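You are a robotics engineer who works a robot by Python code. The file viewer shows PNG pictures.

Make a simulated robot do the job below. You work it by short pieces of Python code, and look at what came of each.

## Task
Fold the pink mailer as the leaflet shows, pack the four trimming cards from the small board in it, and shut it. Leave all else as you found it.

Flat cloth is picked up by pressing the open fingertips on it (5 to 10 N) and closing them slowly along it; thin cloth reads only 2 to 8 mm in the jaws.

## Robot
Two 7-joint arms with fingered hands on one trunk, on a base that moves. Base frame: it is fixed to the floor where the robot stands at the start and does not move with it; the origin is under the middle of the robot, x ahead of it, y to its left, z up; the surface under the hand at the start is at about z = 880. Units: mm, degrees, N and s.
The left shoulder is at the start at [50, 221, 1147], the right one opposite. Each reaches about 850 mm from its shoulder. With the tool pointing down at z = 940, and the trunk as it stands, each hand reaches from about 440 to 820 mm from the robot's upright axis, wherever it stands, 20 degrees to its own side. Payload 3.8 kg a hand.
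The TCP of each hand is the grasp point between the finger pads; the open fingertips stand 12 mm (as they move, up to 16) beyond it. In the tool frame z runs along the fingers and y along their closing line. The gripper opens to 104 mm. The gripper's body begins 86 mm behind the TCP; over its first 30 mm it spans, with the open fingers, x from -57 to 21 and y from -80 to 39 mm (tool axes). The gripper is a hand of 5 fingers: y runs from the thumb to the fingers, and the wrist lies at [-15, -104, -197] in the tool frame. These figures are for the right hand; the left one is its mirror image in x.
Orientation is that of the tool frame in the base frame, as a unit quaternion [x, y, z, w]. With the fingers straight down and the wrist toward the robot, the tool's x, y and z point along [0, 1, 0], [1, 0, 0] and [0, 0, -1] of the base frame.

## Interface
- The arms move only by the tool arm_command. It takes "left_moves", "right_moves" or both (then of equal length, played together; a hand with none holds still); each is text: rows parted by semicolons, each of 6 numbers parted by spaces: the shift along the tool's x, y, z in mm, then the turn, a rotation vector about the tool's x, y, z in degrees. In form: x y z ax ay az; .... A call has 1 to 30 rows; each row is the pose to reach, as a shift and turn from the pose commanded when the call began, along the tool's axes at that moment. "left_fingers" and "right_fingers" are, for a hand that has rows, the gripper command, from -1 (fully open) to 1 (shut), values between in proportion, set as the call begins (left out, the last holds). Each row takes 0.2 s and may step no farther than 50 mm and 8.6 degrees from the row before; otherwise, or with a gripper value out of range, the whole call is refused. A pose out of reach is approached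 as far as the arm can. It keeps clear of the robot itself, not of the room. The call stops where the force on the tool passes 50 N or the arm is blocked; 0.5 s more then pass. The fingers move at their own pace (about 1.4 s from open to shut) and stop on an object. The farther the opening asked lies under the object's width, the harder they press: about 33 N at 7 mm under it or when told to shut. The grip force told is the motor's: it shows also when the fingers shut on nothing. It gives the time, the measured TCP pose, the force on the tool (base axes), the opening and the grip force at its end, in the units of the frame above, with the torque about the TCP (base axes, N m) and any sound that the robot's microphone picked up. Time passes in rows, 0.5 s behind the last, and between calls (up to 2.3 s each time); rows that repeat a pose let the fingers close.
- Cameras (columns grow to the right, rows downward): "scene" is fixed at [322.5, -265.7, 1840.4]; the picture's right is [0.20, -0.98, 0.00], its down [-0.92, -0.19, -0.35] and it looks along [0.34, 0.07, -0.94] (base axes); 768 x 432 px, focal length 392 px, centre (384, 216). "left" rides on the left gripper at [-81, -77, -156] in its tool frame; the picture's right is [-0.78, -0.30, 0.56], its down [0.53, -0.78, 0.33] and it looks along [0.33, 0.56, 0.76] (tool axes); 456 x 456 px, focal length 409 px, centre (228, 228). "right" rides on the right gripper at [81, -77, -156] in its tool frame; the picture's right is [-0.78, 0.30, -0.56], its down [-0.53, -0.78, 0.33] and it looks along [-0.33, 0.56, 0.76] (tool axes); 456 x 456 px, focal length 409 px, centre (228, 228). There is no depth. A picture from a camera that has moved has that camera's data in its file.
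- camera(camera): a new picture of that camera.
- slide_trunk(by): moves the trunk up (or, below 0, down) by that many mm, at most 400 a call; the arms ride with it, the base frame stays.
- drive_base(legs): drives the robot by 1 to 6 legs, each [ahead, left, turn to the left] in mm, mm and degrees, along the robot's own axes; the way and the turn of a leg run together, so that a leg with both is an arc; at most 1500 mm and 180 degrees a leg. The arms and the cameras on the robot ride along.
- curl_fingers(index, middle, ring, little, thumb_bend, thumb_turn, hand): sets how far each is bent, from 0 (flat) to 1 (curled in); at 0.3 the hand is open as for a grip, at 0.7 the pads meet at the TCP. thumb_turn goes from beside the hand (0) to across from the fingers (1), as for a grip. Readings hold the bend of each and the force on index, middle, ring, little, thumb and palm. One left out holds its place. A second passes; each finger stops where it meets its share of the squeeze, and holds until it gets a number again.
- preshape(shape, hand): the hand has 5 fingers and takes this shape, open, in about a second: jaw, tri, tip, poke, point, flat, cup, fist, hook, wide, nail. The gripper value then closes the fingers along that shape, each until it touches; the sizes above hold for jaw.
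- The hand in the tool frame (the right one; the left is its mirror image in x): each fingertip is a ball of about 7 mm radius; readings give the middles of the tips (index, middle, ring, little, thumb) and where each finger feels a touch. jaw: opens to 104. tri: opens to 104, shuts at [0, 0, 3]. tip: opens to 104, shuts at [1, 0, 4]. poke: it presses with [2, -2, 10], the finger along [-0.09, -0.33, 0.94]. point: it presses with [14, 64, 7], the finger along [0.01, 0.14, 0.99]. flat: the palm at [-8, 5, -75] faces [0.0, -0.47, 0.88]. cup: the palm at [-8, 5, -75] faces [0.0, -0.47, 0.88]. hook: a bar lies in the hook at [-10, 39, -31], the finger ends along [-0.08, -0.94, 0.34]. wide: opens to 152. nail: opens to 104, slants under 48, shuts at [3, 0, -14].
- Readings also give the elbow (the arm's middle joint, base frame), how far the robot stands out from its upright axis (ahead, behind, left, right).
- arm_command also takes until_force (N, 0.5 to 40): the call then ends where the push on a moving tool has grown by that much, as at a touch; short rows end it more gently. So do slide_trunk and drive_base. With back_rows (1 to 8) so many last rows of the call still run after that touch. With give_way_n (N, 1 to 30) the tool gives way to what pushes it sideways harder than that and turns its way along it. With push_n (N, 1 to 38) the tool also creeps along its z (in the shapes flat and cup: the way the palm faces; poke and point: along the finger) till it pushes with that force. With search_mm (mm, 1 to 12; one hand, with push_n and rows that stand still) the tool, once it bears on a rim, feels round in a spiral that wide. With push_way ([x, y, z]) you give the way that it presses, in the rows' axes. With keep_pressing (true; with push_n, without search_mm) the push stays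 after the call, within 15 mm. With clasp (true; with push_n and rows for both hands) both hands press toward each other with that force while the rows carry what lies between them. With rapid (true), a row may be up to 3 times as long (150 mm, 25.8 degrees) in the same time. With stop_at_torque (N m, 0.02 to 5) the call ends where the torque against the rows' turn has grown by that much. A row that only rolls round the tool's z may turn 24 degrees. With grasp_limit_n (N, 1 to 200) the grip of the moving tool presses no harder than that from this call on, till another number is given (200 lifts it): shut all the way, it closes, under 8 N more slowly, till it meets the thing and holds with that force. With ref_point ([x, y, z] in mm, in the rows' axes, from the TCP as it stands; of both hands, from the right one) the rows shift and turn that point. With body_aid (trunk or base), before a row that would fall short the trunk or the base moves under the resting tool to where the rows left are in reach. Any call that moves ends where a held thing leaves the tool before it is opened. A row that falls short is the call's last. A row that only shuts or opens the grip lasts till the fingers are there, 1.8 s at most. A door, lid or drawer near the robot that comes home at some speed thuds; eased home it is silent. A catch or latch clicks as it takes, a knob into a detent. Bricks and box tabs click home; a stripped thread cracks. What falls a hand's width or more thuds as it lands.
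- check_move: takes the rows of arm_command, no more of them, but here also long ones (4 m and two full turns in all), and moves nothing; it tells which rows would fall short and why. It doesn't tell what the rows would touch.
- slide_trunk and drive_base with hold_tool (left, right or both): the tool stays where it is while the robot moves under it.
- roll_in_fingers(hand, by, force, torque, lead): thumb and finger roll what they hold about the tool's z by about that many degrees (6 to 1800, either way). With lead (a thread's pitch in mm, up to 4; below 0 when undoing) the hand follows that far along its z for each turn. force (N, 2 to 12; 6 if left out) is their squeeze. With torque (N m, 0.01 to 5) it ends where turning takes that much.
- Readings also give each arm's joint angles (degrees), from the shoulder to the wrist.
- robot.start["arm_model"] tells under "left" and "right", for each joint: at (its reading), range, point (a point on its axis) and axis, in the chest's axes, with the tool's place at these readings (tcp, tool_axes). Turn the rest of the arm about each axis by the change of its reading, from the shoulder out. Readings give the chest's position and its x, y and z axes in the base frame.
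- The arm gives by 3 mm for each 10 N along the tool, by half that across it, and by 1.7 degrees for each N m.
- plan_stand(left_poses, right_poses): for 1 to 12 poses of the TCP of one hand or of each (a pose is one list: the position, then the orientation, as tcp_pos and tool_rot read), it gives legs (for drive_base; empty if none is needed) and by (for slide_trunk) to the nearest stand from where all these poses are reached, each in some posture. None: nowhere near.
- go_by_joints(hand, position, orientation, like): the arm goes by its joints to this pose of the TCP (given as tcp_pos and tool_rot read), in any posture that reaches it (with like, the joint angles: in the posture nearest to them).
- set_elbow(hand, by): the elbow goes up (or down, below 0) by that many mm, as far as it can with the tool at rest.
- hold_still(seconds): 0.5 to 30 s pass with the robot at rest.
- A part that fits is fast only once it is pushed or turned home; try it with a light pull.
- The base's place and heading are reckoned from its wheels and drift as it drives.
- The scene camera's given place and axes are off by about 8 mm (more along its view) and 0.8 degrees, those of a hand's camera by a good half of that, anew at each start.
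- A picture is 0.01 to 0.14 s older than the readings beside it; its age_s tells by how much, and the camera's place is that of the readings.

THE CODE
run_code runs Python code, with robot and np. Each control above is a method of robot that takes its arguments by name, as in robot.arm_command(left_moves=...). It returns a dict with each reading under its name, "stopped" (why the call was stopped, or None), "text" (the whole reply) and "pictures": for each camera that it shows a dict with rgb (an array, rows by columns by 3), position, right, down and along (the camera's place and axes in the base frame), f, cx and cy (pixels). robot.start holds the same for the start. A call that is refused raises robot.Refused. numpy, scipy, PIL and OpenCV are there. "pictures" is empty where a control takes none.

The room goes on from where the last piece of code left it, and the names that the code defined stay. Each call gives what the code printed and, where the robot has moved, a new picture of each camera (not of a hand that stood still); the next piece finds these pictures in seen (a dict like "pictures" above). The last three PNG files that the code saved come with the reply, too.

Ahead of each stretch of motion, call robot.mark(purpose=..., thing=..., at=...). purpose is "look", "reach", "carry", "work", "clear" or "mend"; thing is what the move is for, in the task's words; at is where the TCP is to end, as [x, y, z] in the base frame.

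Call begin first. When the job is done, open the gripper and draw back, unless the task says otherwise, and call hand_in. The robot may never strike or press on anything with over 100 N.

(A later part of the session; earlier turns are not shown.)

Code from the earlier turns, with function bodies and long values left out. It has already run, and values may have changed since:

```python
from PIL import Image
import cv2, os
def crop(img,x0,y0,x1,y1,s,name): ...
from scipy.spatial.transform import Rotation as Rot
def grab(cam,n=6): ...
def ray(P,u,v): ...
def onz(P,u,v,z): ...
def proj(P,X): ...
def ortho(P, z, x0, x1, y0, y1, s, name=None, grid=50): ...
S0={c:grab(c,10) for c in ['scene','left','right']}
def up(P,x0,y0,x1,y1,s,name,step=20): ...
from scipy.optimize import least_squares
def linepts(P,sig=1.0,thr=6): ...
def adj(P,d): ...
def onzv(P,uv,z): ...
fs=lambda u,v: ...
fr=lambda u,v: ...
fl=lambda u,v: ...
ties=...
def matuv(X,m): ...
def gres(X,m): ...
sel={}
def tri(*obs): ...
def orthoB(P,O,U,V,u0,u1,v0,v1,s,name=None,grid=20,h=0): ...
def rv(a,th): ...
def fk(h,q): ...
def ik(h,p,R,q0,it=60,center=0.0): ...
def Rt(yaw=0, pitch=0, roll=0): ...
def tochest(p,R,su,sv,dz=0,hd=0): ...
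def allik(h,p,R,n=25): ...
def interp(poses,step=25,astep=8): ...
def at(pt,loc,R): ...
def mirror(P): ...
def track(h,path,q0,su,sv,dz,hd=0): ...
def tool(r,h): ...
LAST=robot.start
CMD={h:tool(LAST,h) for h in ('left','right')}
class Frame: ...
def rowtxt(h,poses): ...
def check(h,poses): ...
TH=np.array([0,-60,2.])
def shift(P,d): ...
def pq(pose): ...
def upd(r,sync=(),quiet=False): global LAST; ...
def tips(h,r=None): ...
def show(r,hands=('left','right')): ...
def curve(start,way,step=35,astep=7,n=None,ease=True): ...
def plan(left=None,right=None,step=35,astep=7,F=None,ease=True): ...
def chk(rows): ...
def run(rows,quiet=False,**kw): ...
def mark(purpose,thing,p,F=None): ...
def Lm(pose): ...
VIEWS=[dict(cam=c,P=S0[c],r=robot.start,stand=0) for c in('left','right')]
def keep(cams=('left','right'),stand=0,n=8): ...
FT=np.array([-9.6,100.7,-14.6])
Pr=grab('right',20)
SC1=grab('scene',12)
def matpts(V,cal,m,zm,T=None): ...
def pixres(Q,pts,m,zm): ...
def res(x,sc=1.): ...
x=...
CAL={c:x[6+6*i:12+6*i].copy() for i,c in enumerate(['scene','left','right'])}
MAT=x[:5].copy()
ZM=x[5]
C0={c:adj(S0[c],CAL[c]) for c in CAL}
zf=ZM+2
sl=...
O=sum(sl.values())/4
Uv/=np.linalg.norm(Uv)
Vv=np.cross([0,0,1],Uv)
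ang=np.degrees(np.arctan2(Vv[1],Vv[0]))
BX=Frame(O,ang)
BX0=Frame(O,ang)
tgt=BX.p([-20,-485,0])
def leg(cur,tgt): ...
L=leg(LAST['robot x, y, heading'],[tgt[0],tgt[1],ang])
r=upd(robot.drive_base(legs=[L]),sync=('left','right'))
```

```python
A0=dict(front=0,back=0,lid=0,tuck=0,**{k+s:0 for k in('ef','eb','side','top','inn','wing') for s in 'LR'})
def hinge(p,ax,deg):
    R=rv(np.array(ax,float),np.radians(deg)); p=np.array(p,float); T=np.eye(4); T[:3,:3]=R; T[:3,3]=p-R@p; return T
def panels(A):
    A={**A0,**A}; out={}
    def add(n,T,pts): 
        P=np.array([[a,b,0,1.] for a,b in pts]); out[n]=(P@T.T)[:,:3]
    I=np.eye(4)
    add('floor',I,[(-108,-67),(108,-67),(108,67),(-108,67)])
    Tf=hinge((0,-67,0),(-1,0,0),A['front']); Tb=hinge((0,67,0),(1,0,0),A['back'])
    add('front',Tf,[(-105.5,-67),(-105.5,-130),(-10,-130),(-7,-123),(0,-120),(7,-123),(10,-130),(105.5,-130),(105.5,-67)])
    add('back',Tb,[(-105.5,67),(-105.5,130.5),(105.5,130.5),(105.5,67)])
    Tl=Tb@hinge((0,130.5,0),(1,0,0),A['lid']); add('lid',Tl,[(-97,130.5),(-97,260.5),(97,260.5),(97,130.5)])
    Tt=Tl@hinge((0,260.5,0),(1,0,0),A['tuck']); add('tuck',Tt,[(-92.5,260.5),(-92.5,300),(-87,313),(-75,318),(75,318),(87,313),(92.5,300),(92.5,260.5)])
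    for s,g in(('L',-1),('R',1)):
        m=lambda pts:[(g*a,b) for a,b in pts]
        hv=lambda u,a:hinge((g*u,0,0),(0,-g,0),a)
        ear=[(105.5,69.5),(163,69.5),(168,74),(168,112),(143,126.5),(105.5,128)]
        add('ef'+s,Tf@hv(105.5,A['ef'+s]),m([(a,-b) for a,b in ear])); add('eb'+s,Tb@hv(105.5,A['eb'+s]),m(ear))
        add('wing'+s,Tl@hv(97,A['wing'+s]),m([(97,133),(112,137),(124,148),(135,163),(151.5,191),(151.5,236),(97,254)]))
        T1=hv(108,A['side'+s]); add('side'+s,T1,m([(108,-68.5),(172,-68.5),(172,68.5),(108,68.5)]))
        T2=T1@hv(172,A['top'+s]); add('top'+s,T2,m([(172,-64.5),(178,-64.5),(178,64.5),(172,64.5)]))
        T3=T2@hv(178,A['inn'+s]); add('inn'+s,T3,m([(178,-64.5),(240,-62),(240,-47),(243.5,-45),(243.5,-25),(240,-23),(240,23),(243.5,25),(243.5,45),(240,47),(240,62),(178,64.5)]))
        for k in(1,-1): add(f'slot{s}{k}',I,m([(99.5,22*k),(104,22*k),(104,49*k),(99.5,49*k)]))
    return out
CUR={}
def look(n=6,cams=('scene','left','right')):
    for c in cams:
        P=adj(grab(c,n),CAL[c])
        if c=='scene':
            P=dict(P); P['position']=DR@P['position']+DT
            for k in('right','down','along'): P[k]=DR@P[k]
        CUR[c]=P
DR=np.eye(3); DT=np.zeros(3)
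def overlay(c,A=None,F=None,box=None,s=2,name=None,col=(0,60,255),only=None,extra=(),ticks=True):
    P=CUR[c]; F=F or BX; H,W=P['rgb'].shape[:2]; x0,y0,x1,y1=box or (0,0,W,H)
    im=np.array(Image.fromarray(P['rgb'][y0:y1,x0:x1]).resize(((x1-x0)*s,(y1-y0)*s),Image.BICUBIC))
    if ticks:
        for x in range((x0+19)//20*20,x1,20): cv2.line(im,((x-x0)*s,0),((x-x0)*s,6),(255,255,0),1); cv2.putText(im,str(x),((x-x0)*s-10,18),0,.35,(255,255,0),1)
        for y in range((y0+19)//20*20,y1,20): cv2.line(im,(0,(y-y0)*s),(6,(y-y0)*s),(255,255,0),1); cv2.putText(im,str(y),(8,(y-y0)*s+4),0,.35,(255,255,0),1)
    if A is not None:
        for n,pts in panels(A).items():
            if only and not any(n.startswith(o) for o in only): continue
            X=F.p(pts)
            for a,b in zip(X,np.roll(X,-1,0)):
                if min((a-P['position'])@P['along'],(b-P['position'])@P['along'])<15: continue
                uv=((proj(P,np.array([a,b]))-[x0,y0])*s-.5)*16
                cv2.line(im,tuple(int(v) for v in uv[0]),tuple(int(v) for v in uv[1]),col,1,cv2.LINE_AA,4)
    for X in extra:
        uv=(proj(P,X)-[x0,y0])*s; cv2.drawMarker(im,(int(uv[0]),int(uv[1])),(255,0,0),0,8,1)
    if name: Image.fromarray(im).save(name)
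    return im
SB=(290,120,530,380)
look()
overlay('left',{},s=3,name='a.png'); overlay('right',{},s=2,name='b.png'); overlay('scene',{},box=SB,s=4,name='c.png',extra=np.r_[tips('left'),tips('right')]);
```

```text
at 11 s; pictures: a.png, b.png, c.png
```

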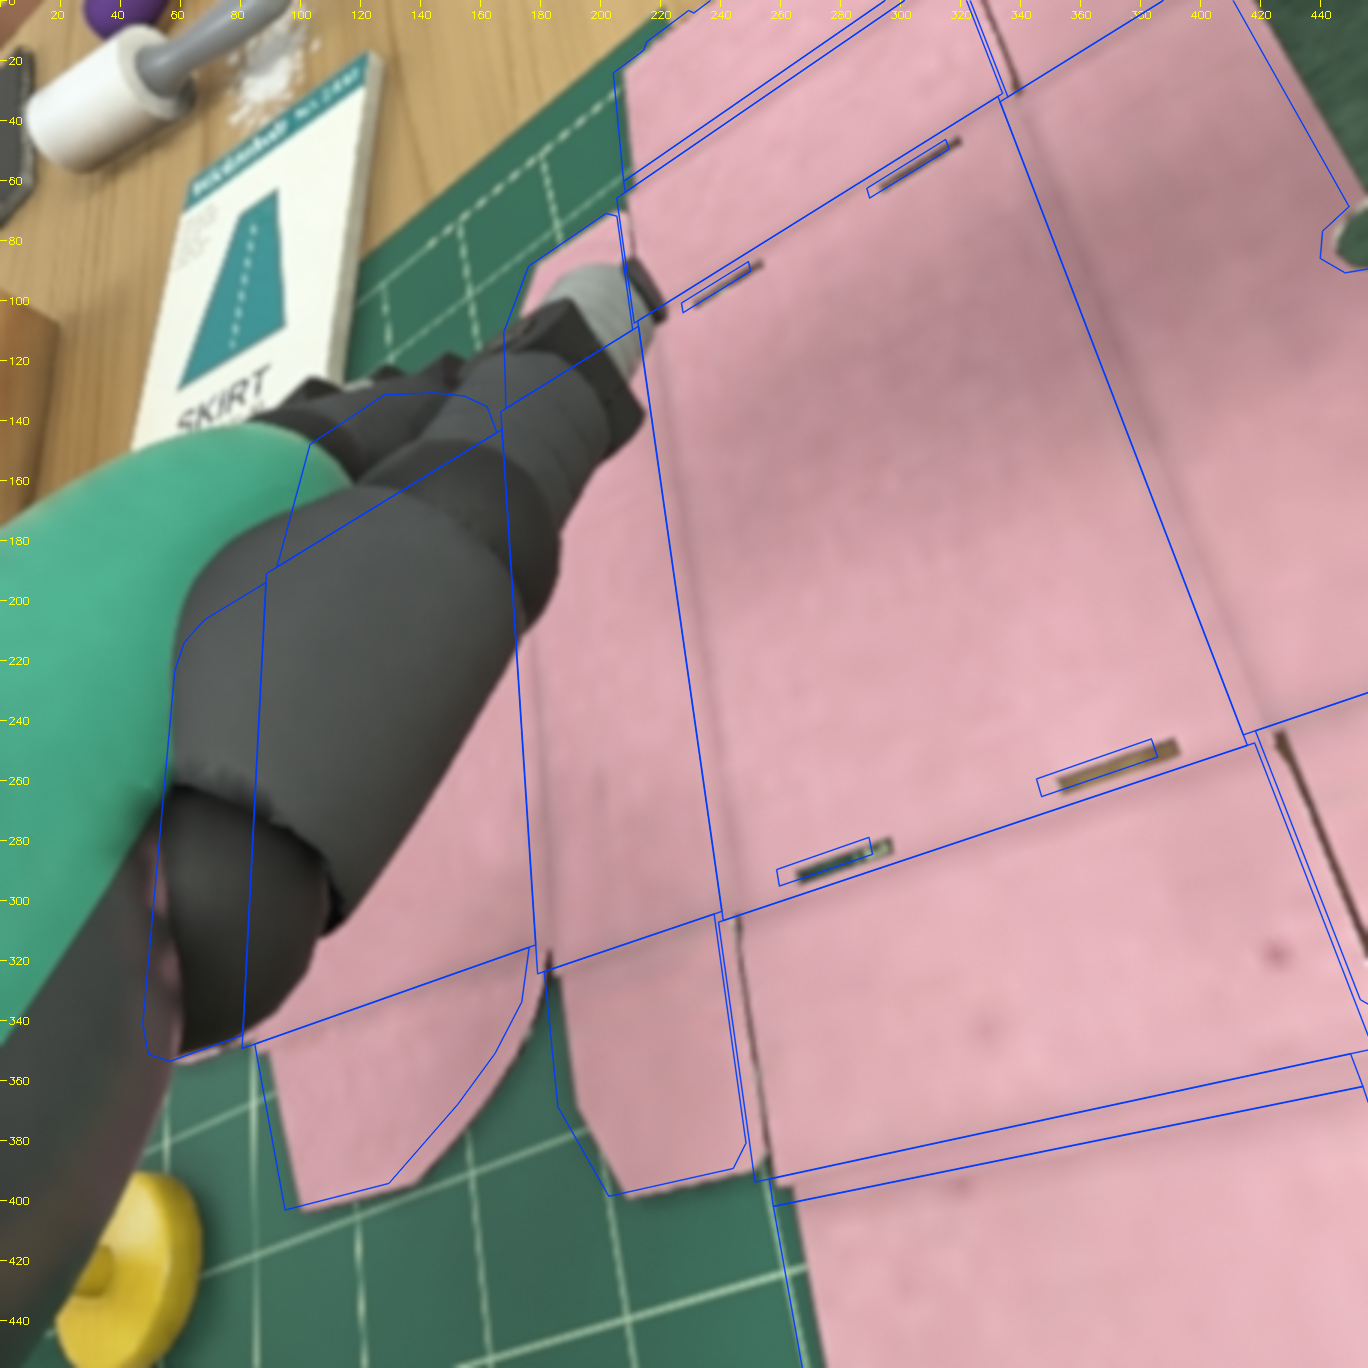

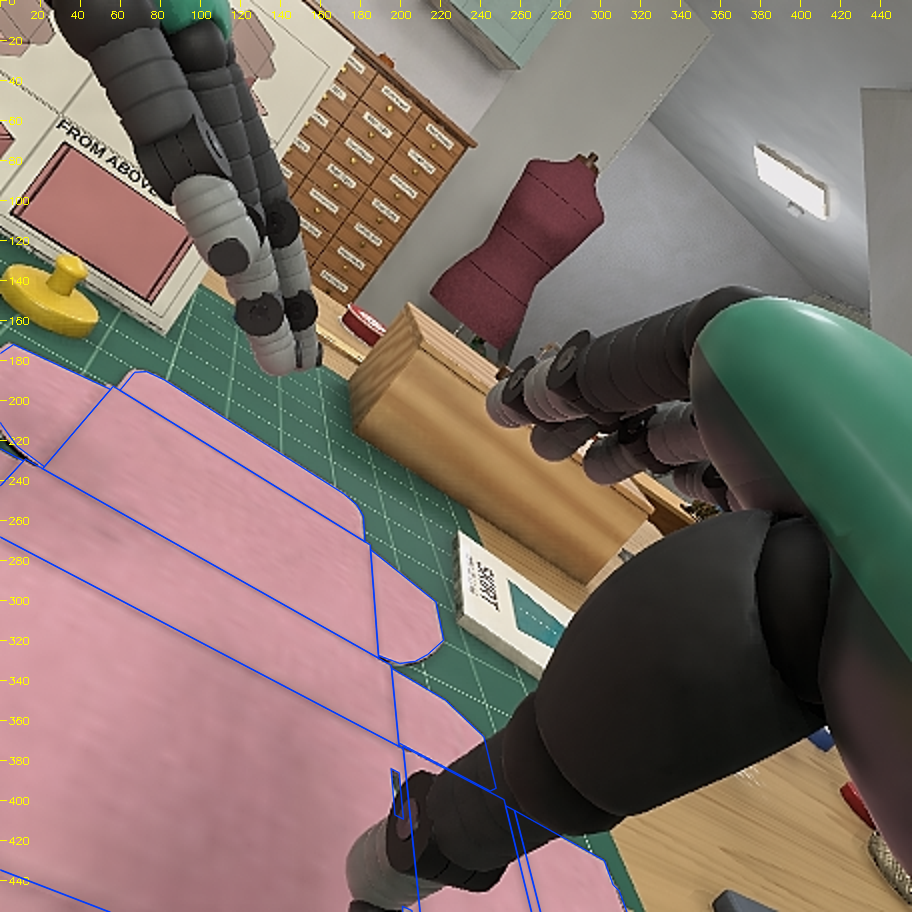

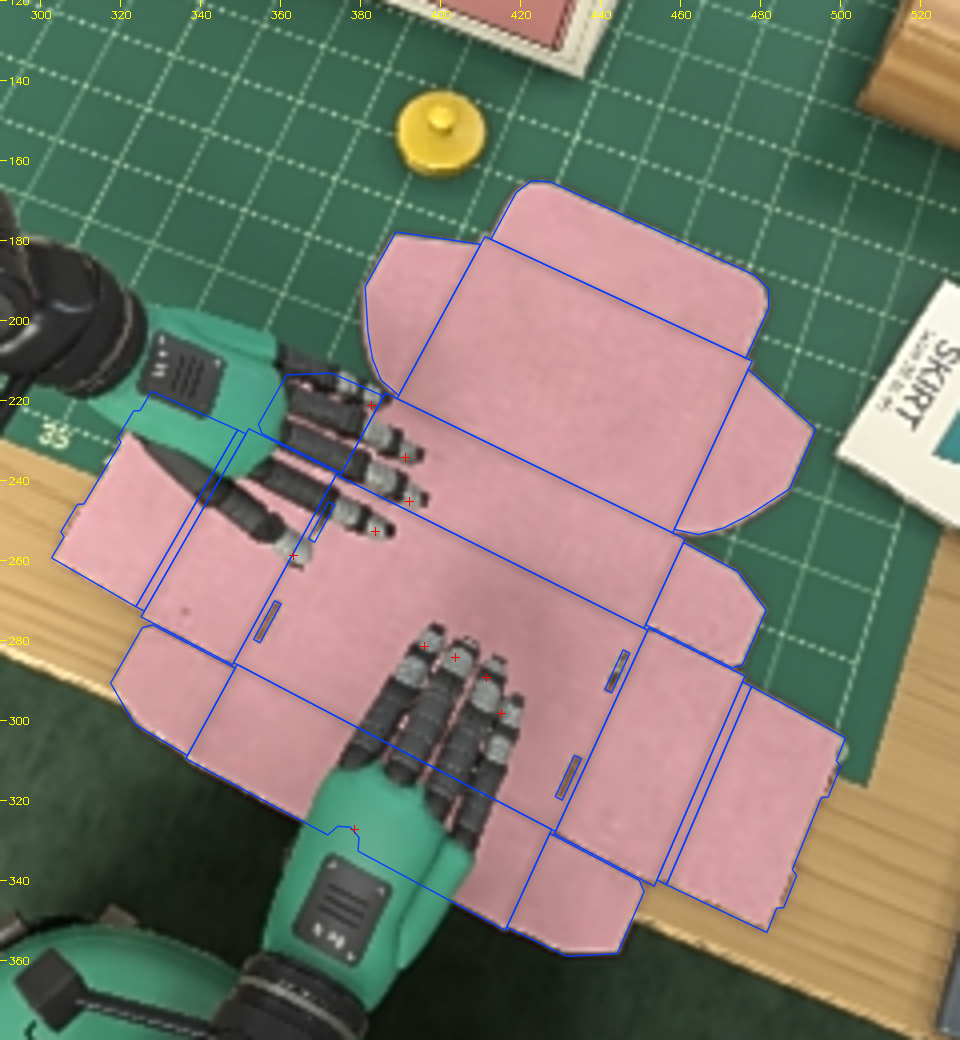

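```python
zf=BX.O[2]
for n,uv in dict(BL=(844,862),FL=(1119,767),BR=(728,283),FR=(920,165)).items():
    print(n,BX.inv(onz(CUR['left'],uv[0]/3,uv[1]/3,zf)))
def drift_fit(x0=(0,0,0),cams=('left','right'),dmax=650):
    L={}
    def T(Q,x):
        R=rv([0,0,1],np.radians(x[2])); c=np.array([500,-270,0.]); Q=dict(Q)
        Q['position']=R.T@(Q['position']-c-[x[0],x[1],0])+c
        for k in('right','down','along'): Q[k]=R.T@Q[k]
        return Q
    for c in cams:
        lp=linepts(CUR[c],1.5,2) if c=='left' else linepts(CUR[c],1.0,6)
        Q=T(CUR[c],x0); X=onzv(Q,lp,ZM); uv=matuv(X,MAT); d=np.linalg.norm(X-Q['position'],axis=1)
        k=(d<dmax)&(uv[:,0]>-1.8)&(uv[:,1]<7.3)&(uv[:,1]>-11.3)&((X-Q['position'])@Q['along']>0)&(abs(gres(X,MAT))<12)
        if k.sum()>30: L[c]=lp[k]
    print({c:len(L[c]) for c in L})
    x=np.array(x0,float)
    for sc in(6,2,1):
        r=least_squares(lambda x:np.concatenate([np.tanh(pixres(T(CUR[c],x),L[c],MAT,ZM)/sc)*sc for c in L]),x); x=r.x
    print('drift',x,'med',np.median(abs(r.fun))); return x
drift_fit((-4,0,0)); drift_fit((-4,0,0),('left',)); drift_fit((-4,0,0),('right',));
```

```text
BL [-103.48   29.95    0.  ]
FL [-103.26  -40.49    0.  ]
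BR [100.38  30.7    0.  ]
FR [100.33 -39.51   0.  ]
{'left': 933, 'right': 478}
drift [-4.66  2.8   0.06] med 0.5171044556348497
{'left': 933}
drift [-4.72  3.02  0.05] med 0.38901635463806844
{'right': 478}
drift [0.45 0.63 0.04] med 0.23358490145314326
at 11 s; pictures: none, as the robot has not moved
```

```python
DT=np.array([-4.7,2.9,0.]); BX=Frame(BX0.p([-1.5,-4.8,0]),BX0.ang+.1)
def wallpt(th,r,d,v0=-67,sgn=-1):
    t=np.radians(th)  # point at radius r, d outside the wall's inner face
    return v0+sgn*(r*np.cos(t)+d*np.sin(t)), r*np.sin(t)-d*np.cos(t)
def thumbpose(th,pit,r,u=22):
    ph=np.radians(max(0,110-pit-th)); d=2+(63-r)*np.tan(ph)+8.5/np.cos(ph)
    v,z=wallpt(th,r,d); return at((u,v,z),TH,Rt(0,pit))
print([ (thumbpose(a,b,c)[0]+Rt(0,b)@TH).round() for a,b,c in((0,55,53),(20,52,52),(45,45,50),(70,33,49),(90,22,48),(105,14,48),(118,6,48))])
Lp=Lm(at((50,42,14),FT,Rt(80)))
wayR=[at((20,-152,40),TH,Rt(0,48)),at((22,-148,-6),TH,Rt(0,54)),at((22,-123,-35),TH,Rt(0,55))]
rows=plan(left=[Lp],right=wayR,step=20)
if chk(rows):
    mark('reach','front wall of the pink mailer',wayR[-1][0])
    run(rows)
    mark('work','floor of the pink mailer',Lp[0]-[0,0,8])
    r=run({'left':[CMD['left']]*5},push_n=8,push_way=[0,0,1],keep_pressing=True)
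    print(r['text'])
```

```text
[array([  22., -120.,  -31.]), array([  22., -123.,   -2.]), array([  22., -114.,   24.]), array([ 22., -95.,  42.]), array([ 22., -78.,  48.]), array([ 22., -65.,  49.]), array([ 22., -54.,  47.])]
9 rows: every row is in reach
t 13.0 stopped: None | chest z 1252.9 | robot [44.3, -128.6, -14.6]
  left tcp(box) [-144.7   13.9   -1.1] err [ 2.8 -1.2 -0.5] 0.3 F(box) [-0.5 -0.7 -0.1] T [ 0.    0.02 -0.05] open 0.1 ff [0.1, 0.1, 0.1, 0.0, 0.0, 0.0]
     q [48, 40, -54, 85, 86, -66, -52] tips [[-51, 19, 19], [-42, 43, 18], [-53, 63, 23], [-82, 81, 33], [-81, -15, 45]]
  right tcp(box) [ 23.7 -89.2  15.5] err [1.7 1.  0.2] 0.5 F(box) [ 0.  -0.9  0.6] T [ 0.03 -0.05  0.01] open 103.7 ff [0.0, 0.0, 0.0, 0.0, 0.1, 0.0]
     q [28, 37, -91, 114, -67, -86, 103] tips [[18, -54, 61], [34, -52, 61], [52, -55, 64], [67, -72, 72], [24, -121, -35]]
t 14.4 stopped: None | chest z 1252.9 | robot [44.3, -128.6, -14.6]
   left_mean force [-0.05, 0.11, 0.54]
   left_touch [None, [10.5, 105.9, -14.5], None, None, None]
   right_mean force [0.02, 0.02, -0.22]
  left tcp(box) [-145.3   14.8  -15.7] err [0. 0. 0.] 0.0 F(box) [-1.4 -0.1  2.3] T [ 0.06 -0.21  0.03] open 0.1 ff [0.2, 1.8, 0.0, 0.1, 0.0, 0.0]
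     q [47, 39, -54, 83, 86, -64, -54] tips [[-51, 21, 6], [-42, 44, 5], [-54, 64, 9], [-83, 83, 18], [-82, -14, 31]]
  right tcp(box) [ 23.8 -89.5  15.7] err [1.8 0.8 0.4] 0.6 F(box) [-0.  -1.  -0.7] T [-0.02 -0.01  0.01] open 103.7 ff [0.0, 0.1, 0.0, 0.0, 0.0, 0.0]
     q [28, 37, -91, 114, -67, -86, 103] tips [[18, -54, 61], [34, -52, 62], [52, -55, 64], [67, -72, 73], [24, -121, -35]]
time_s: 14.4
left_tcp_pos: [555.7, -135.0, 868.7]
left_tool_rot: [0.999, -0.039, -0.002, 0.002]
left_wrist_force: [0.3, 1.4, 2.3]
left_mean force: [-0.05, 0.11, 0.54]
left_still pressing with: 8
left_wrist_torque: [-0.22, 0.0, 0.03]
left_opening: 0.1
left_gripper_force: 0.0
left_shape: flat
left_bend: [0.01, 0.0, 0.0, 0.02, 0.7, 0.0]
left_finger forces: [0.2, 1.8, 0.0, 0.1, 0.0, 0.0]
left_fingertips: [[-10.7, 94.5, -20.9], [10.3, 106.9, -20.3], [32.3, 98.5, -24.5], [55.3, 73.2, -33.6], [-40.1, 57.5, -46.5]]
left_touch: [-, [10.5, 105.9, -14.5], -, -, -]
left_joint angles: [46.8, 39.2, -53.7, 82.7, 85.6, -64.5, -54.2]
left_elbow: [338.8, 191.5, 1089.6]
right_tcp_pos: [411.6, -271.8, 900.1]
right_tool_rot: [0.703, 0.543, 0.284, 0.362]
right_wrist_force: [-1.0, 0.3, -0.7]
right_mean force: [0.02, 0.02, -0.22]
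right_wrist_torque: [0.0, 0.02, 0.01]
right_opening: 103.7
right_gripper_force: 0.1
right_shape: jaw
right_bend: [0.3, 0.3, 0.3, 0.3, 0.3, 0.97]
right_finger forces: [0.0, 0.1, 0.0, 0.0, 0.0, 0.0]
right_fingertips: [[5.8, 57.6, 2.9], [-10.2, 59.2, 4.0], [-28.4, 59.3, -0.3], [-42.7, 56.5, -19.2], [-0.4, -59.5, 3.0]]
right_joint angles: [28.5, 36.9, -91.4, 113.8, -67.1, -85.8, 102.9]
right_elbow: [77.5, -525.5, 1025.0]
left joints allow a turn about the tool's z of: [120.0, -150.0]
trunk travel left (down, up): [-324.0, 132.0]
robot x, y, heading: [44.3, -128.6, -14.6]
stands out: [572.0, 363.0, 467.0, 430.0]
chest position: [29.3, -125.9, 1252.9]
chest axes: [[0.9663, -0.2531, -0.0473], [0.2534, 0.9674, -0.0002], [0.0458, -0.0118, 0.9989]]
at 14 s; pictures: scene, right, left
```

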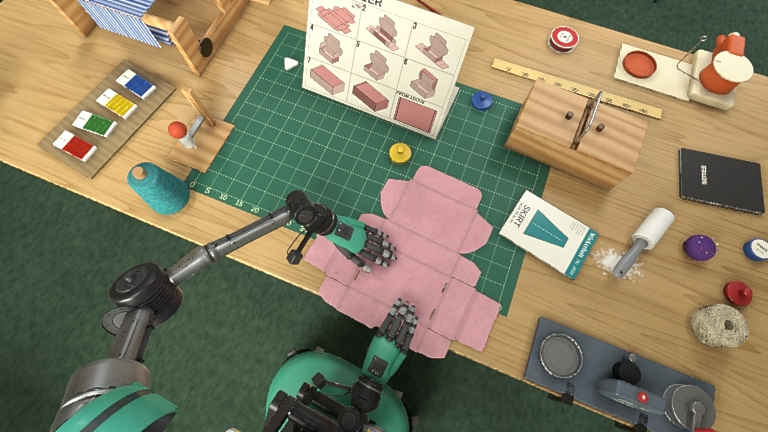

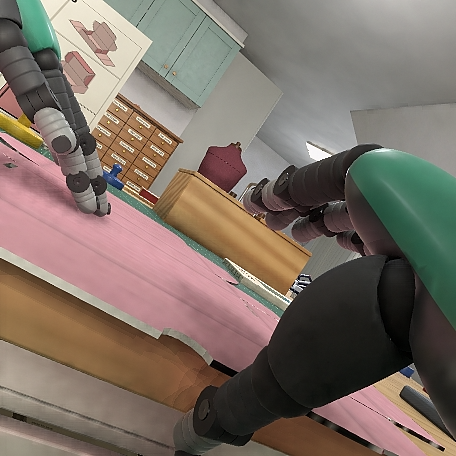

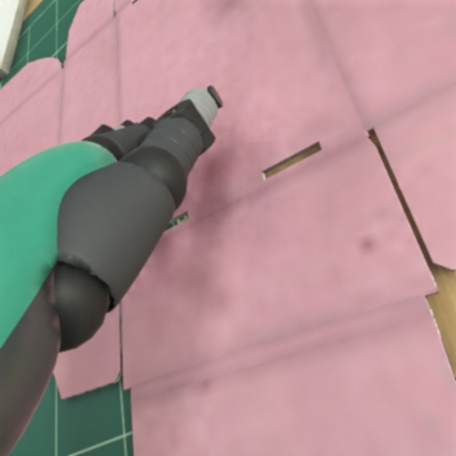

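```python
FT=np.array([-10.3,106.9,-20.3])
way=[thumbpose(*a) for a in((5,54.5,53),(20,52,52),(45,45,50),(70,33,49))]
rows=plan(right=way,step=9,astep=4)
if chk(rows):
    mark('work','front wall of the pink mailer',thumbpose(118,6,48)[0])
    r=run(rows)
    print(r['right_touch'] if 'right_touch' in r else None)
look(3)
overlay('right',dict(front=70),s=2,name='b.png',only=('front','floor','ef'));overlay('left',dict(front=70),s=2,name='a.png',only=('front','floor','ef','slot'));
```

```text
11 rows: every row is in reach
t 17.0 stopped: None | chest z 1255.1 | robot [44.3, -128.6, -14.6]
   left_touch [[-13.6, 100.0, -25.1], [17.0, 107.5, -17.5], None, None, None]
   right_touch [None, None, None, None, [0.6, -50.3, -13.2]]
  left tcp(box) [-143.2   17.7  -14.8] err [2.1 2.8 0.9] 2.2 F(box) [-0.5  6.1 10.3] T [ 0.13 -1.02  0.61] open 0.1 ff [3.4, 7.8, 0.1, 0.0, 0.0, 0.0]
     q [46, 39, -53, 82, 86, -63, -55] tips [[-43, 26, 19], [-43, 57, 11], [-54, 68, 14], [-85, 84, 19], [-81, -11, 34]]
  right tcp(box) [ 25.7 -48.2  76.5] err [ 3.7 -2.1  0.3] 0.6 F(box) [ 3.7 -8.2 -0.6] T [-0.12 -0.07  0.2 ] open 103.7 ff [0.1, 0.0, 0.0, 0.1, 8.6, 0.0]
     q [37, 39, -75, 129, -26, -84, 80] tips [[20, 2, 105], [35, 4, 105], [54, 2, 109], [68, -11, 123], [27, -98, 43]]
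[None, None, None, None, [0.6, -50.3, -13.2]]
at 18 s; pictures: scene, right, left, b.png, a.png
```

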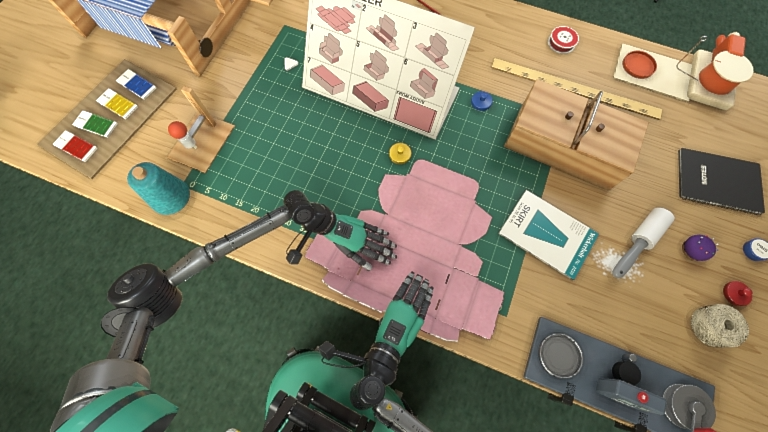

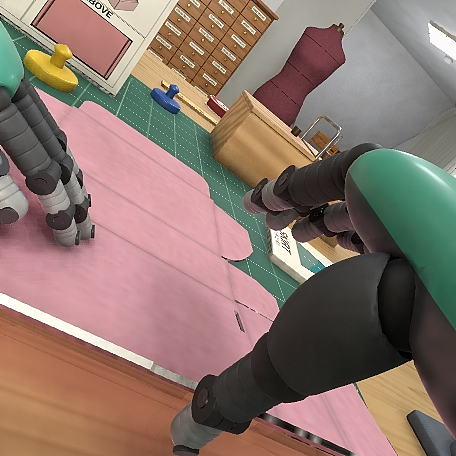

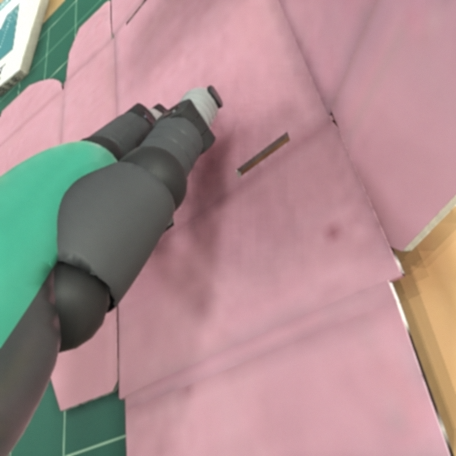

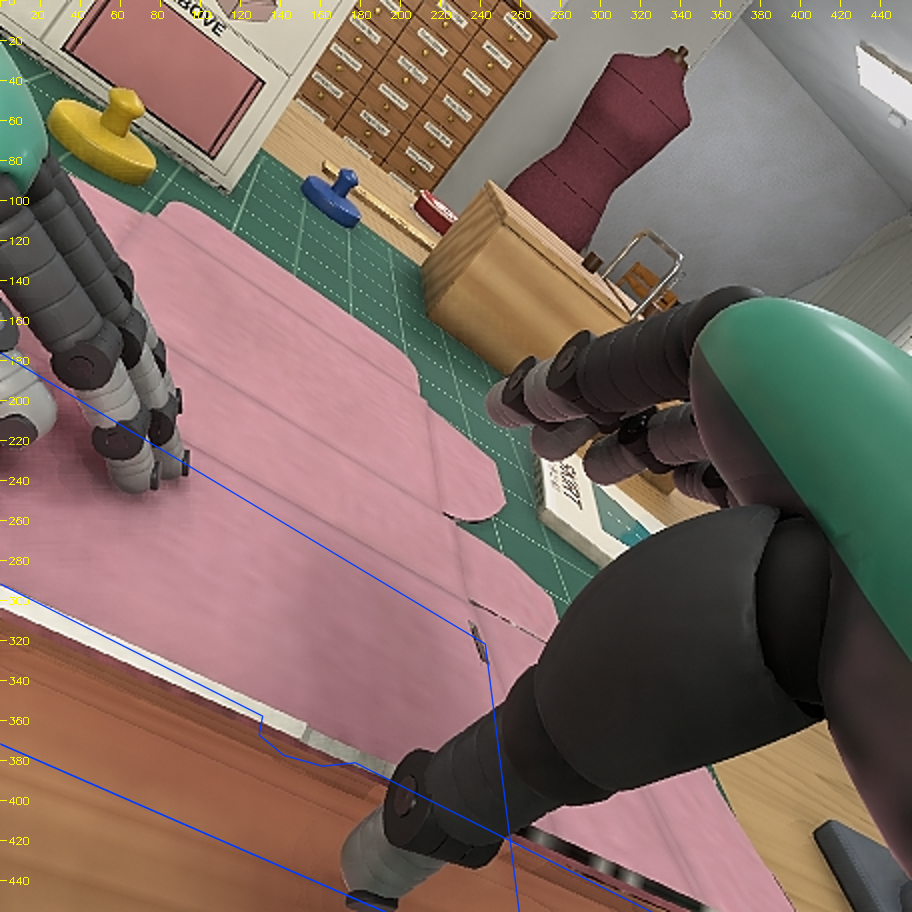

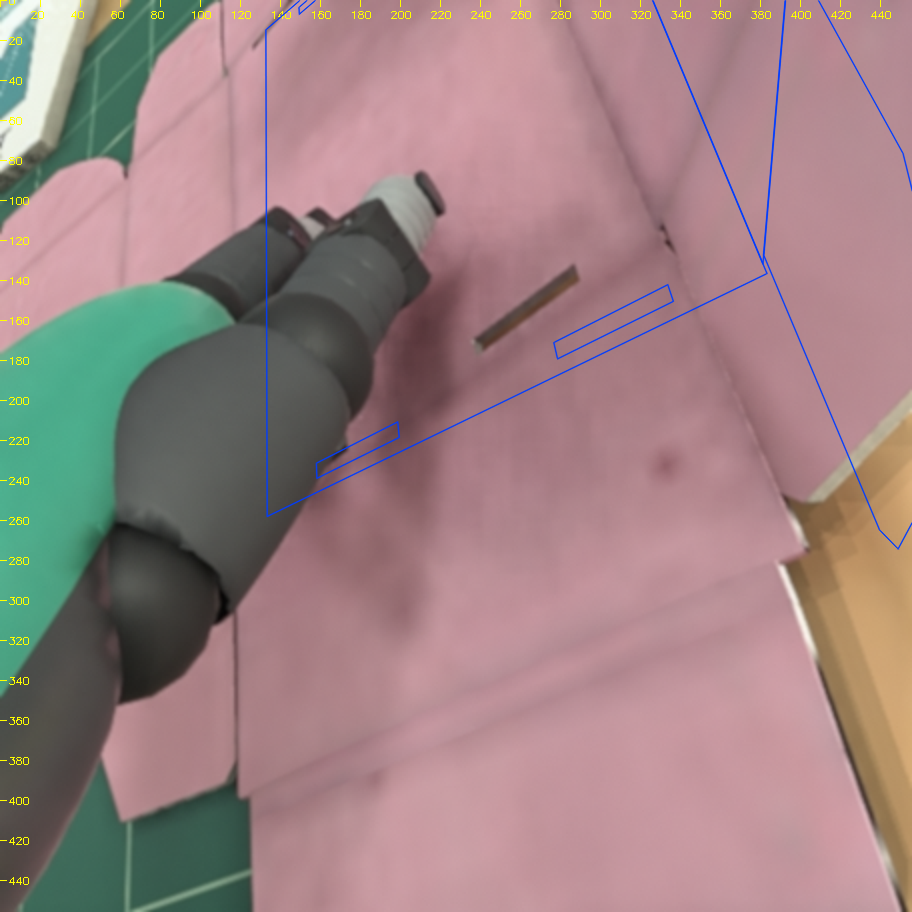

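```python
look(6)
overlay('scene',None,box=SB,s=5,name='c.png',extra=np.r_[tips('left'),tips('right')])
overlay('right',None,s=3,name='b.png');
```

```text
at 18 s; pictures: c.png, b.png
```

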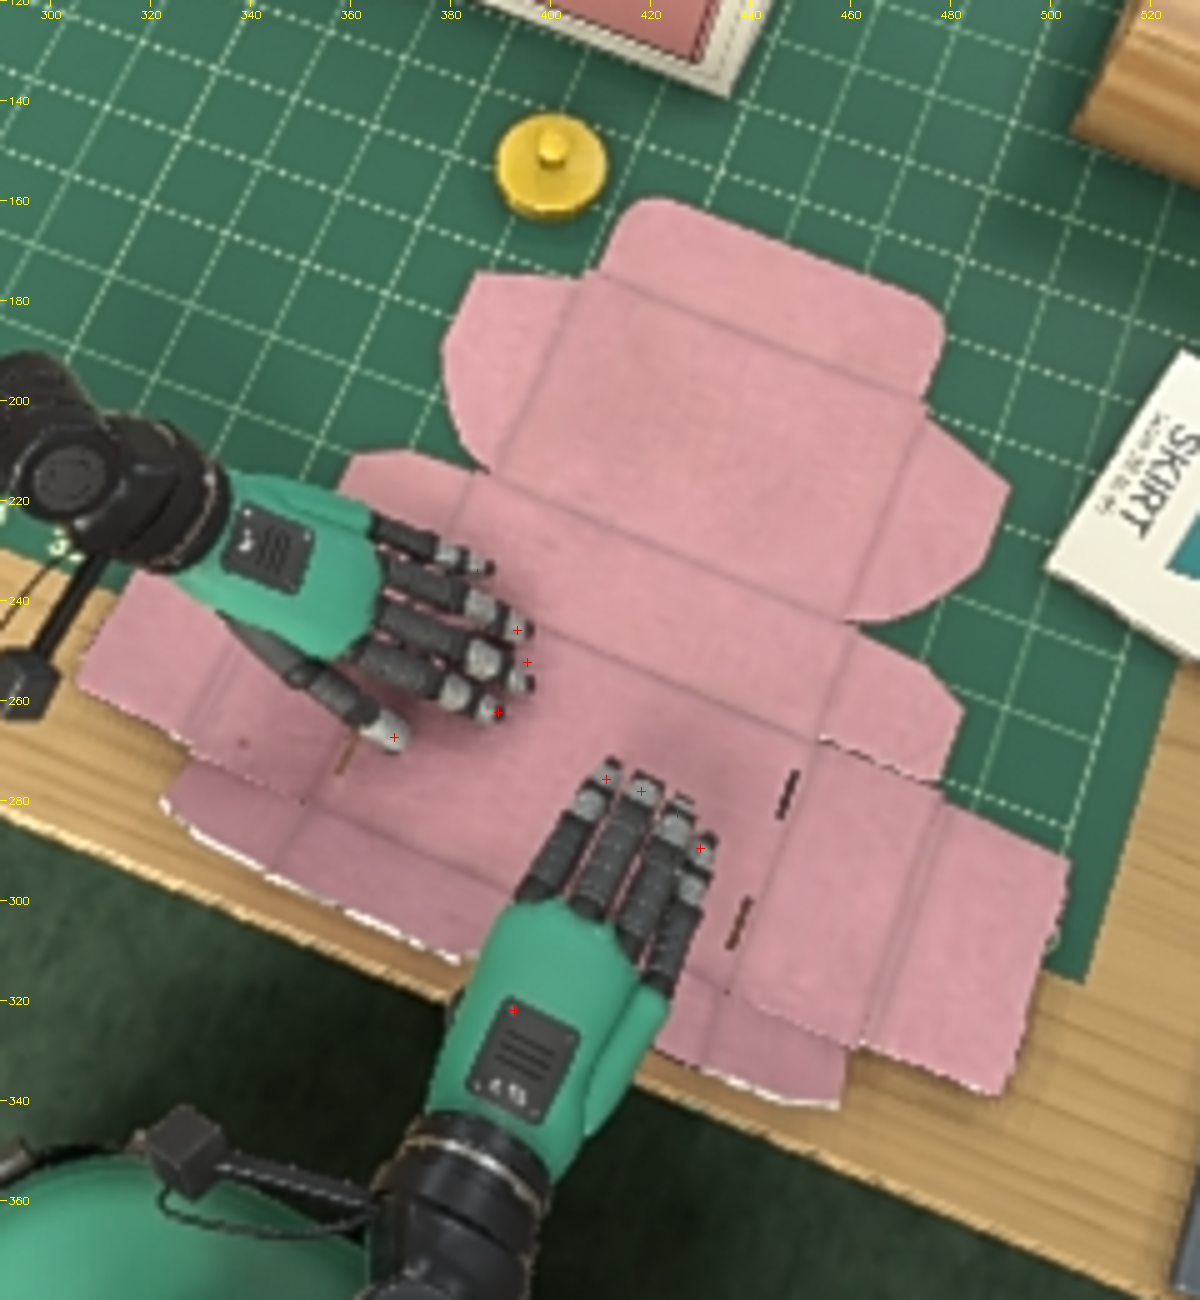

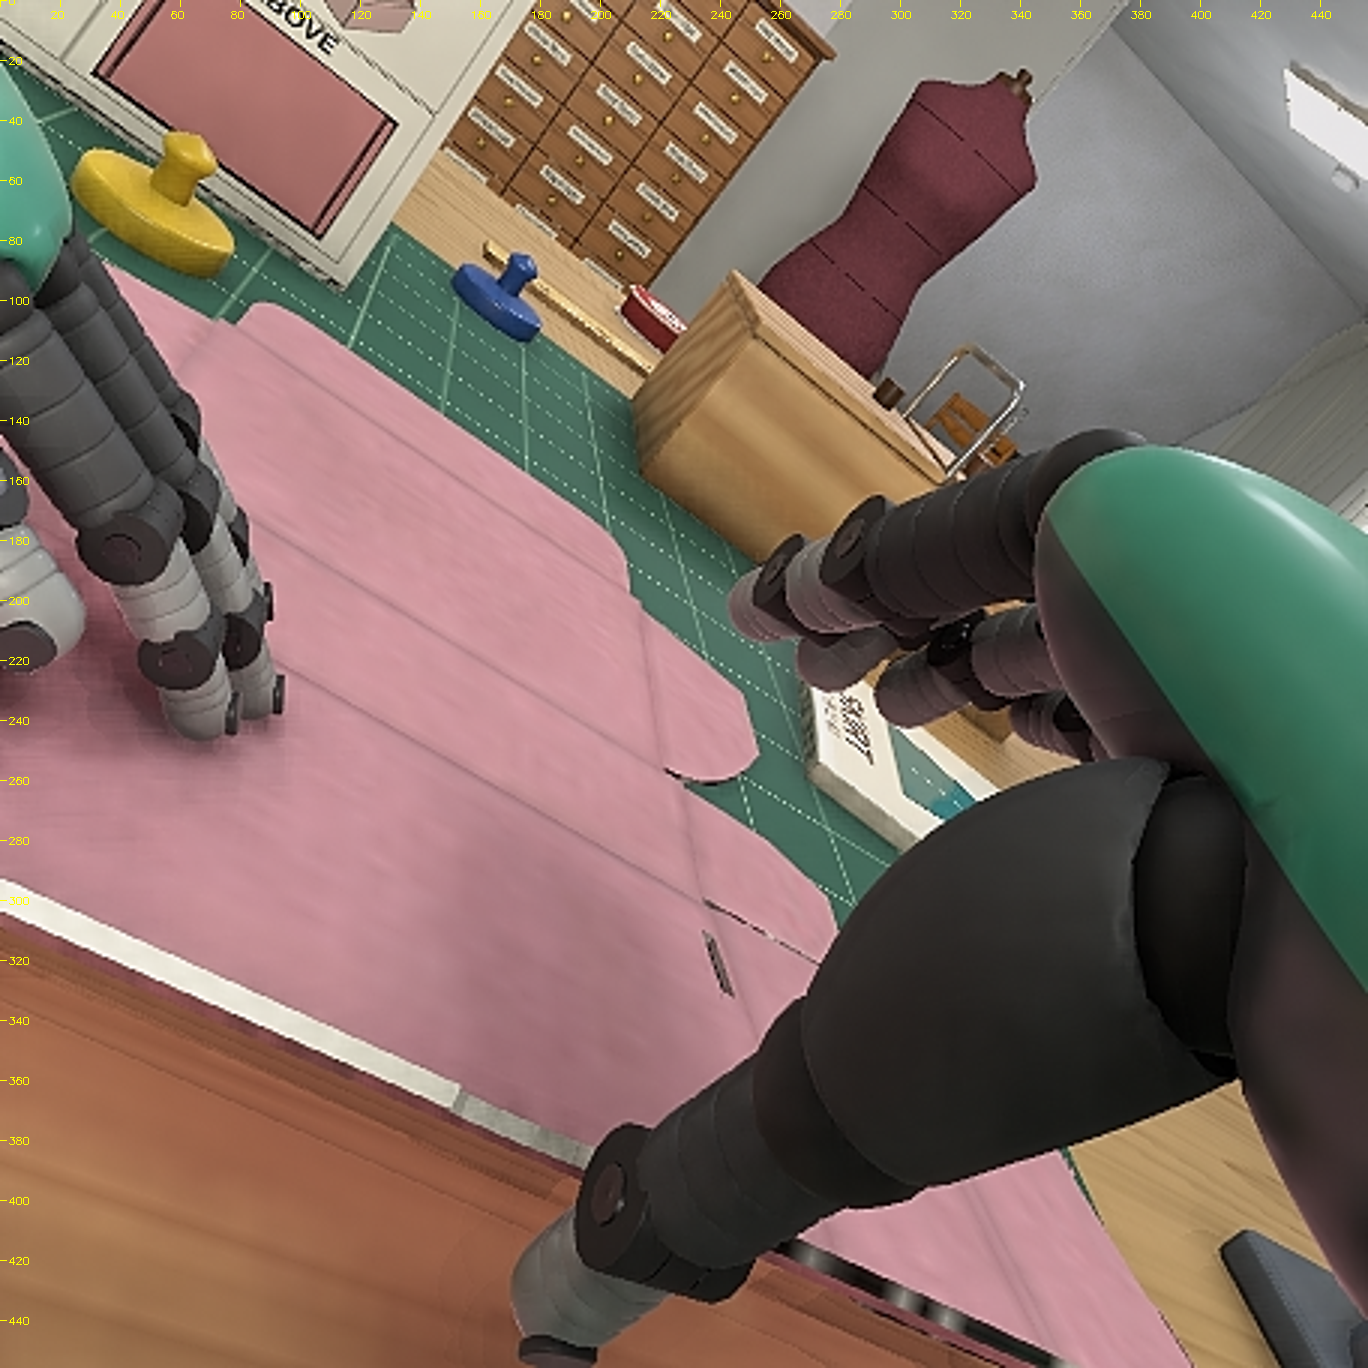

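```python
def pT(A):
    A={**A0,**A}; T={'floor':np.eye(4)}
    T['front']=hinge((0,-67,0),(-1,0,0),A['front']); T['back']=hinge((0,67,0),(1,0,0),A['back'])
    T['lid']=T['back']@hinge((0,130.5,0),(1,0,0),A['lid']); T['tuck']=T['lid']@hinge((0,260.5,0),(1,0,0),A['tuck'])
    for s,g in(('L',-1),('R',1)):
        hv=lambda u,a:hinge((g*u,0,0),(0,-g,0),a)
        T['ef'+s]=T['front']@hv(105.5,A['ef'+s]); T['eb'+s]=T['back']@hv(105.5,A['eb'+s]); T['wing'+s]=T['lid']@hv(97,A['wing'+s])
        T['side'+s]=hv(108,A['side'+s]); T['top'+s]=T['side'+s]@hv(172,A['top'+s]); T['inn'+s]=T['top'+s]@hv(178,A['inn'+s])
    return T
class Pose6(Frame):
    def __init__(s,F,x):
        s.O=F.p(x[:3]); s.R=F.R@Rot.from_rotvec(np.radians(x[3:6])).as_matrix(); s.ang=np.degrees(np.arctan2(s.R[1,1],s.R[0,1]))
def fit(obs,A,free,psig=(50,50,1,.5,.5,20),x0=None,asig=40,F=None):
    F=F or BX
    def build(x): return Pose6(F,x[:6]),{**A,**dict(zip(free,x[6:]))}
    def res(x):
        G,B=build(x); T=pT(B); out=[]
        for o in obs:
            c,uv,pn=o[:3]; P=CUR[c]; sg=.4 if c=='scene' else 1.2
            X=[G.p((T[pn]@np.array([a[0],a[1],a[2] if len(a)>2 else 0,1.]))[:3]) for a in o[3:]]
            if len(X)==1: out+=list((proj(P,X[0])-uv)/sg)
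            else:
                n=np.cross(X[0]-P['position'],X[1]-P['position']); n/=np.linalg.norm(n); out.append(ray(P,*uv)@n*P['f']/sg)
        return np.r_[out,x[:6]/psig,(x[6:]-[A.get(k,0) for k in free])/asig]
    r=least_squares(res,np.r_[np.zeros(6) if x0 is None else x0,[A.get(k,0) for k in free]],loss='soft_l1',f_scale=2)
    G,B=build(r.x); sd=np.sqrt(np.diag(np.linalg.inv(r.jac.T@r.jac)))
    print('pose',r.x[:6].round(1),{k:f'{B[k]:.1f}±{s:.1f}' for k,s in zip(free,sd[6:])},'res',np.round(r.fun[:-len(r.x)],1))
    return G,B
s5=lambda x,y:np.array([SB[0]+x/5,SB[1]+y/5]); h2=lambda x,y:np.array([x/2,y/2]); h3=lambda x,y:np.array([x/3,y/3])
obs=[('scene',s5(477,271),'wingL',(-151.5,236)),('scene',s5(1010,488),'wingR',(151.5,236)),('scene',s5(843,621),'lid',(97,131)),('scene',s5(788,795),'floor',(102,35.5)),('scene',s5(739,923),'floor',(102,-35.5)),
('scene',s5(1069,862),'innR',(240,62)),('scene',s5(1001,1095),'innR',(240,-62)),('scene',s5(76,682),'innL',(-240,-62)),('scene',s5(161,799),'efL',(-168,-112)),('scene',s5(839,1104),'efR',(168,-112)),('scene',s5(965,709),'ebR',(168,112)),
('left',h2(527,309),'floor',(-102,-35.5)),('left',h2(665,235),'floor',(-106,-68)),('left',h2(805,549),'sideL',(-172,-68.5)),('left',h2(238,797),'sideL',(-172,68.5)),('left',h2(810,500),'efL',(-168,-74)),('left',h2(122,820),'ebL',(-168,112)),
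('right',h3(719,964),'floor',(102,35.5)),('right',h3(665,770),'lid',(97,131)),('right',h3(743,693),'wingR',(151.5,236)),('right',h3(460,1083),'front',(-10,-130)),('right',h3(3,880),'front',(-10,-130),(-100,-130))]
G,A=fit(obs,dict(front=40),['front','back','lid'],psig=(50,50,20,20,20,20))
overlay('right',A,G,s=2,name='b.png');overlay('left',A,G,s=2,name='a.png');
p,R=tool(LAST,'right'); print('thumb touch',BX.inv(p+R@np.array(LAST['right_touch'][4])),BX.inv(G.p(panels(A)['front'])).round())
p,R=tool(LAST,'left'); print([BX.inv(p+R@np.array(t)) for t in LAST['left_touch'] if t])
```

```text
pose [ 0.  17.9  8.7 -7.8 -0.1  3.2] {'front': '39.9±0.8', 'back': '7.1±1.2', 'lid': '-0.3±1.6'} res [ 1.8 -1.   1.1 -1.4  1.1 -0.4  0.7 -1.1  0.5  0.4  2.  -0.8  0.1  3.1 -2.8  0.4 -0.8 -2.1  1.   0.4  0.3  0.3 -0.7  1.  -0.1 -2.8  1.2 -0.1  0.8
 -0.2  0.1  1.6 -0.4  1.2 -0.7  0.2 -0.9  0.4 -1.2  1.7  0.2  1.2 -0.6]
thumb touch [ 25.43 -97.71  60.56] [[-102.  -54.   18.]
 [ -99.  -97.   65.]
 [  -4.  -91.   64.]
 [  -1.  -86.   59.]
 [   6.  -84.   57.]
 [  13.  -86.   59.]
 [  16.  -90.   64.]
 [ 112.  -85.   64.]
 [ 109.  -43.   18.]]
[array([-43.45,  23.55,  13.99]), array([-41.8 ,  55.12,   6.84])]
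at 18 s; pictures: b.png, a.png
```

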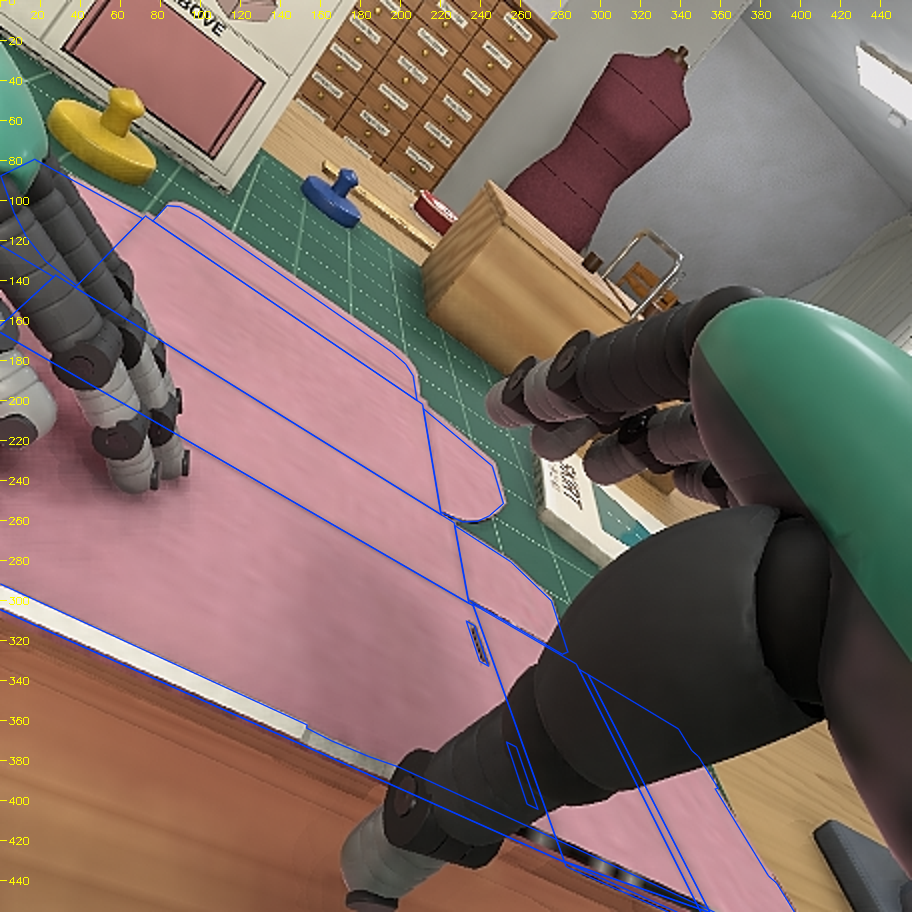

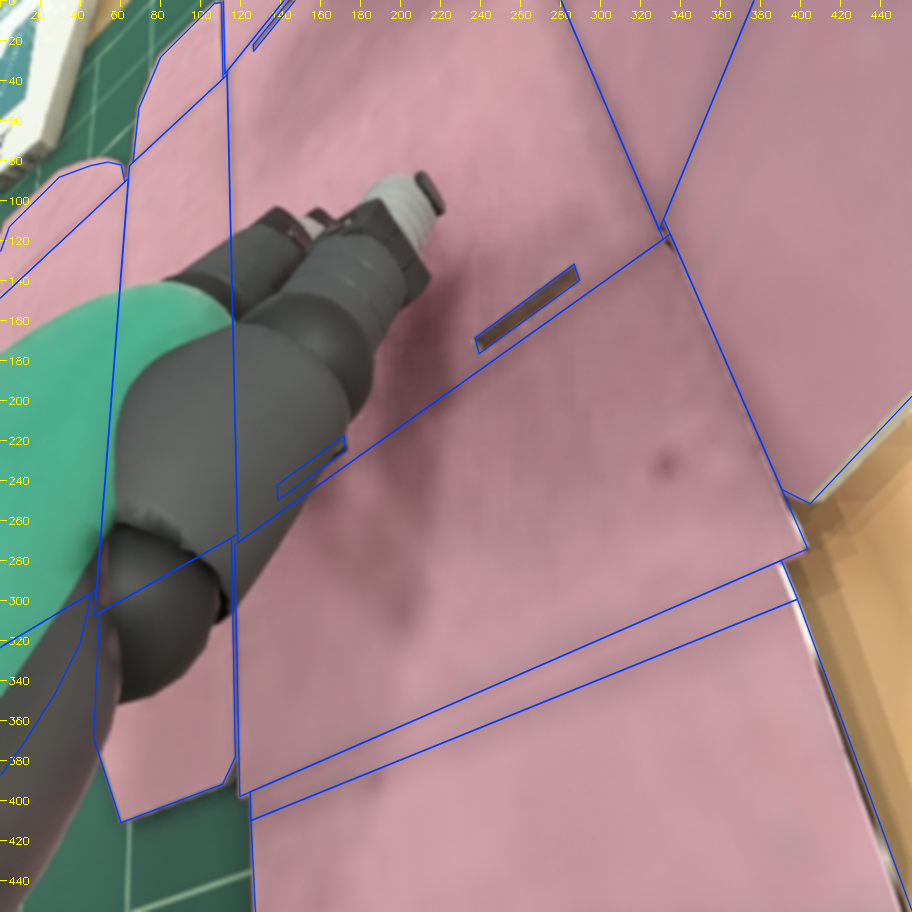

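```python
BX=Frame(BX.p([0,17,-1]),BX.ang+3.2)
print(BX.inv(tips('right')))
FG=np.array([-2,58.5,3.5])
u0=BX.inv(tips('right'))[4,0]-2
end=at((u0+2,-67+80,3),FG,Rt(0,-16)); print(end[0]+end[1]@TH)
t0=BX.inv(tips('right'))[4]
way=[at((u0,t0[1]+6,t0[2]-3),TH,Rt(0,15)),at((u0,t0[1]+11,t0[2]-5),TH,Rt(0,-3)),end]
rows=plan(right=way,step=14,astep=6)
if chk(rows):
    mark('work','front wall of the pink mailer',end[0])
    r=run(rows)
look(3)
overlay('right',dict(front=60),s=2,name='b.png',only=('front','floor','ef','slot'));overlay('left',dict(front=60),s=2,name='a.png',only=('front','floor','ef','slot'));
```

```text
[[  18.64  -16.21  106.04]
 [  34.71  -15.04  105.96]
 [  52.79  -18.14  109.62]
 [  66.48  -31.35  124.04]
 [  20.54 -116.64   43.73]]
[  18.54 -100.5    37.1 ]
10 rows: every row is in reach
t 20.7 stopped: None | chest z 1251.9 | robot [44.3, -128.6, -14.6]
   left_touch [None, [9.8, 105.6, -14.1], None, None, None]
   right_touch [None, [-10.9, 61.8, 10.9], None, None, [1.0, -50.2, -10.4]]
  left tcp(box) [-144.1    6.6  -16.8] err [ 1.1  0.6 -2.1] 1.1 F(box) [-0.5  3.2  6.2] T [ 0.09 -0.64  0.36] open 0.1 ff [0.0, 6.0, 0.0, 0.0, 0.0, 0.0]
     q [46, 39, -53, 82, 86, -64, -55] tips [[-48, 6, 9], [-42, 30, 4], [-51, 51, 10], [-80, 71, 17], [-83, -26, 31]]
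  right tcp(box) [ 21.3 -43.5  27.6] err [ 2.8 -1.2  5.1] 0.9 F(box) [ 2.9 -5.8  5.6] T [0.1  0.   0.13] open 97.5 ff [0.0, 2.0, 0.1, 0.1, 7.7, 0.0]
     q [49, 27, -59, 102, 36, -90, 54] tips [[15, 11, 9], [31, 13, 8], [49, 14, 12], [63, 17, 30], [22, -102, 43]]
at 25 s; pictures: scene, right, left, b.png, a.png
```

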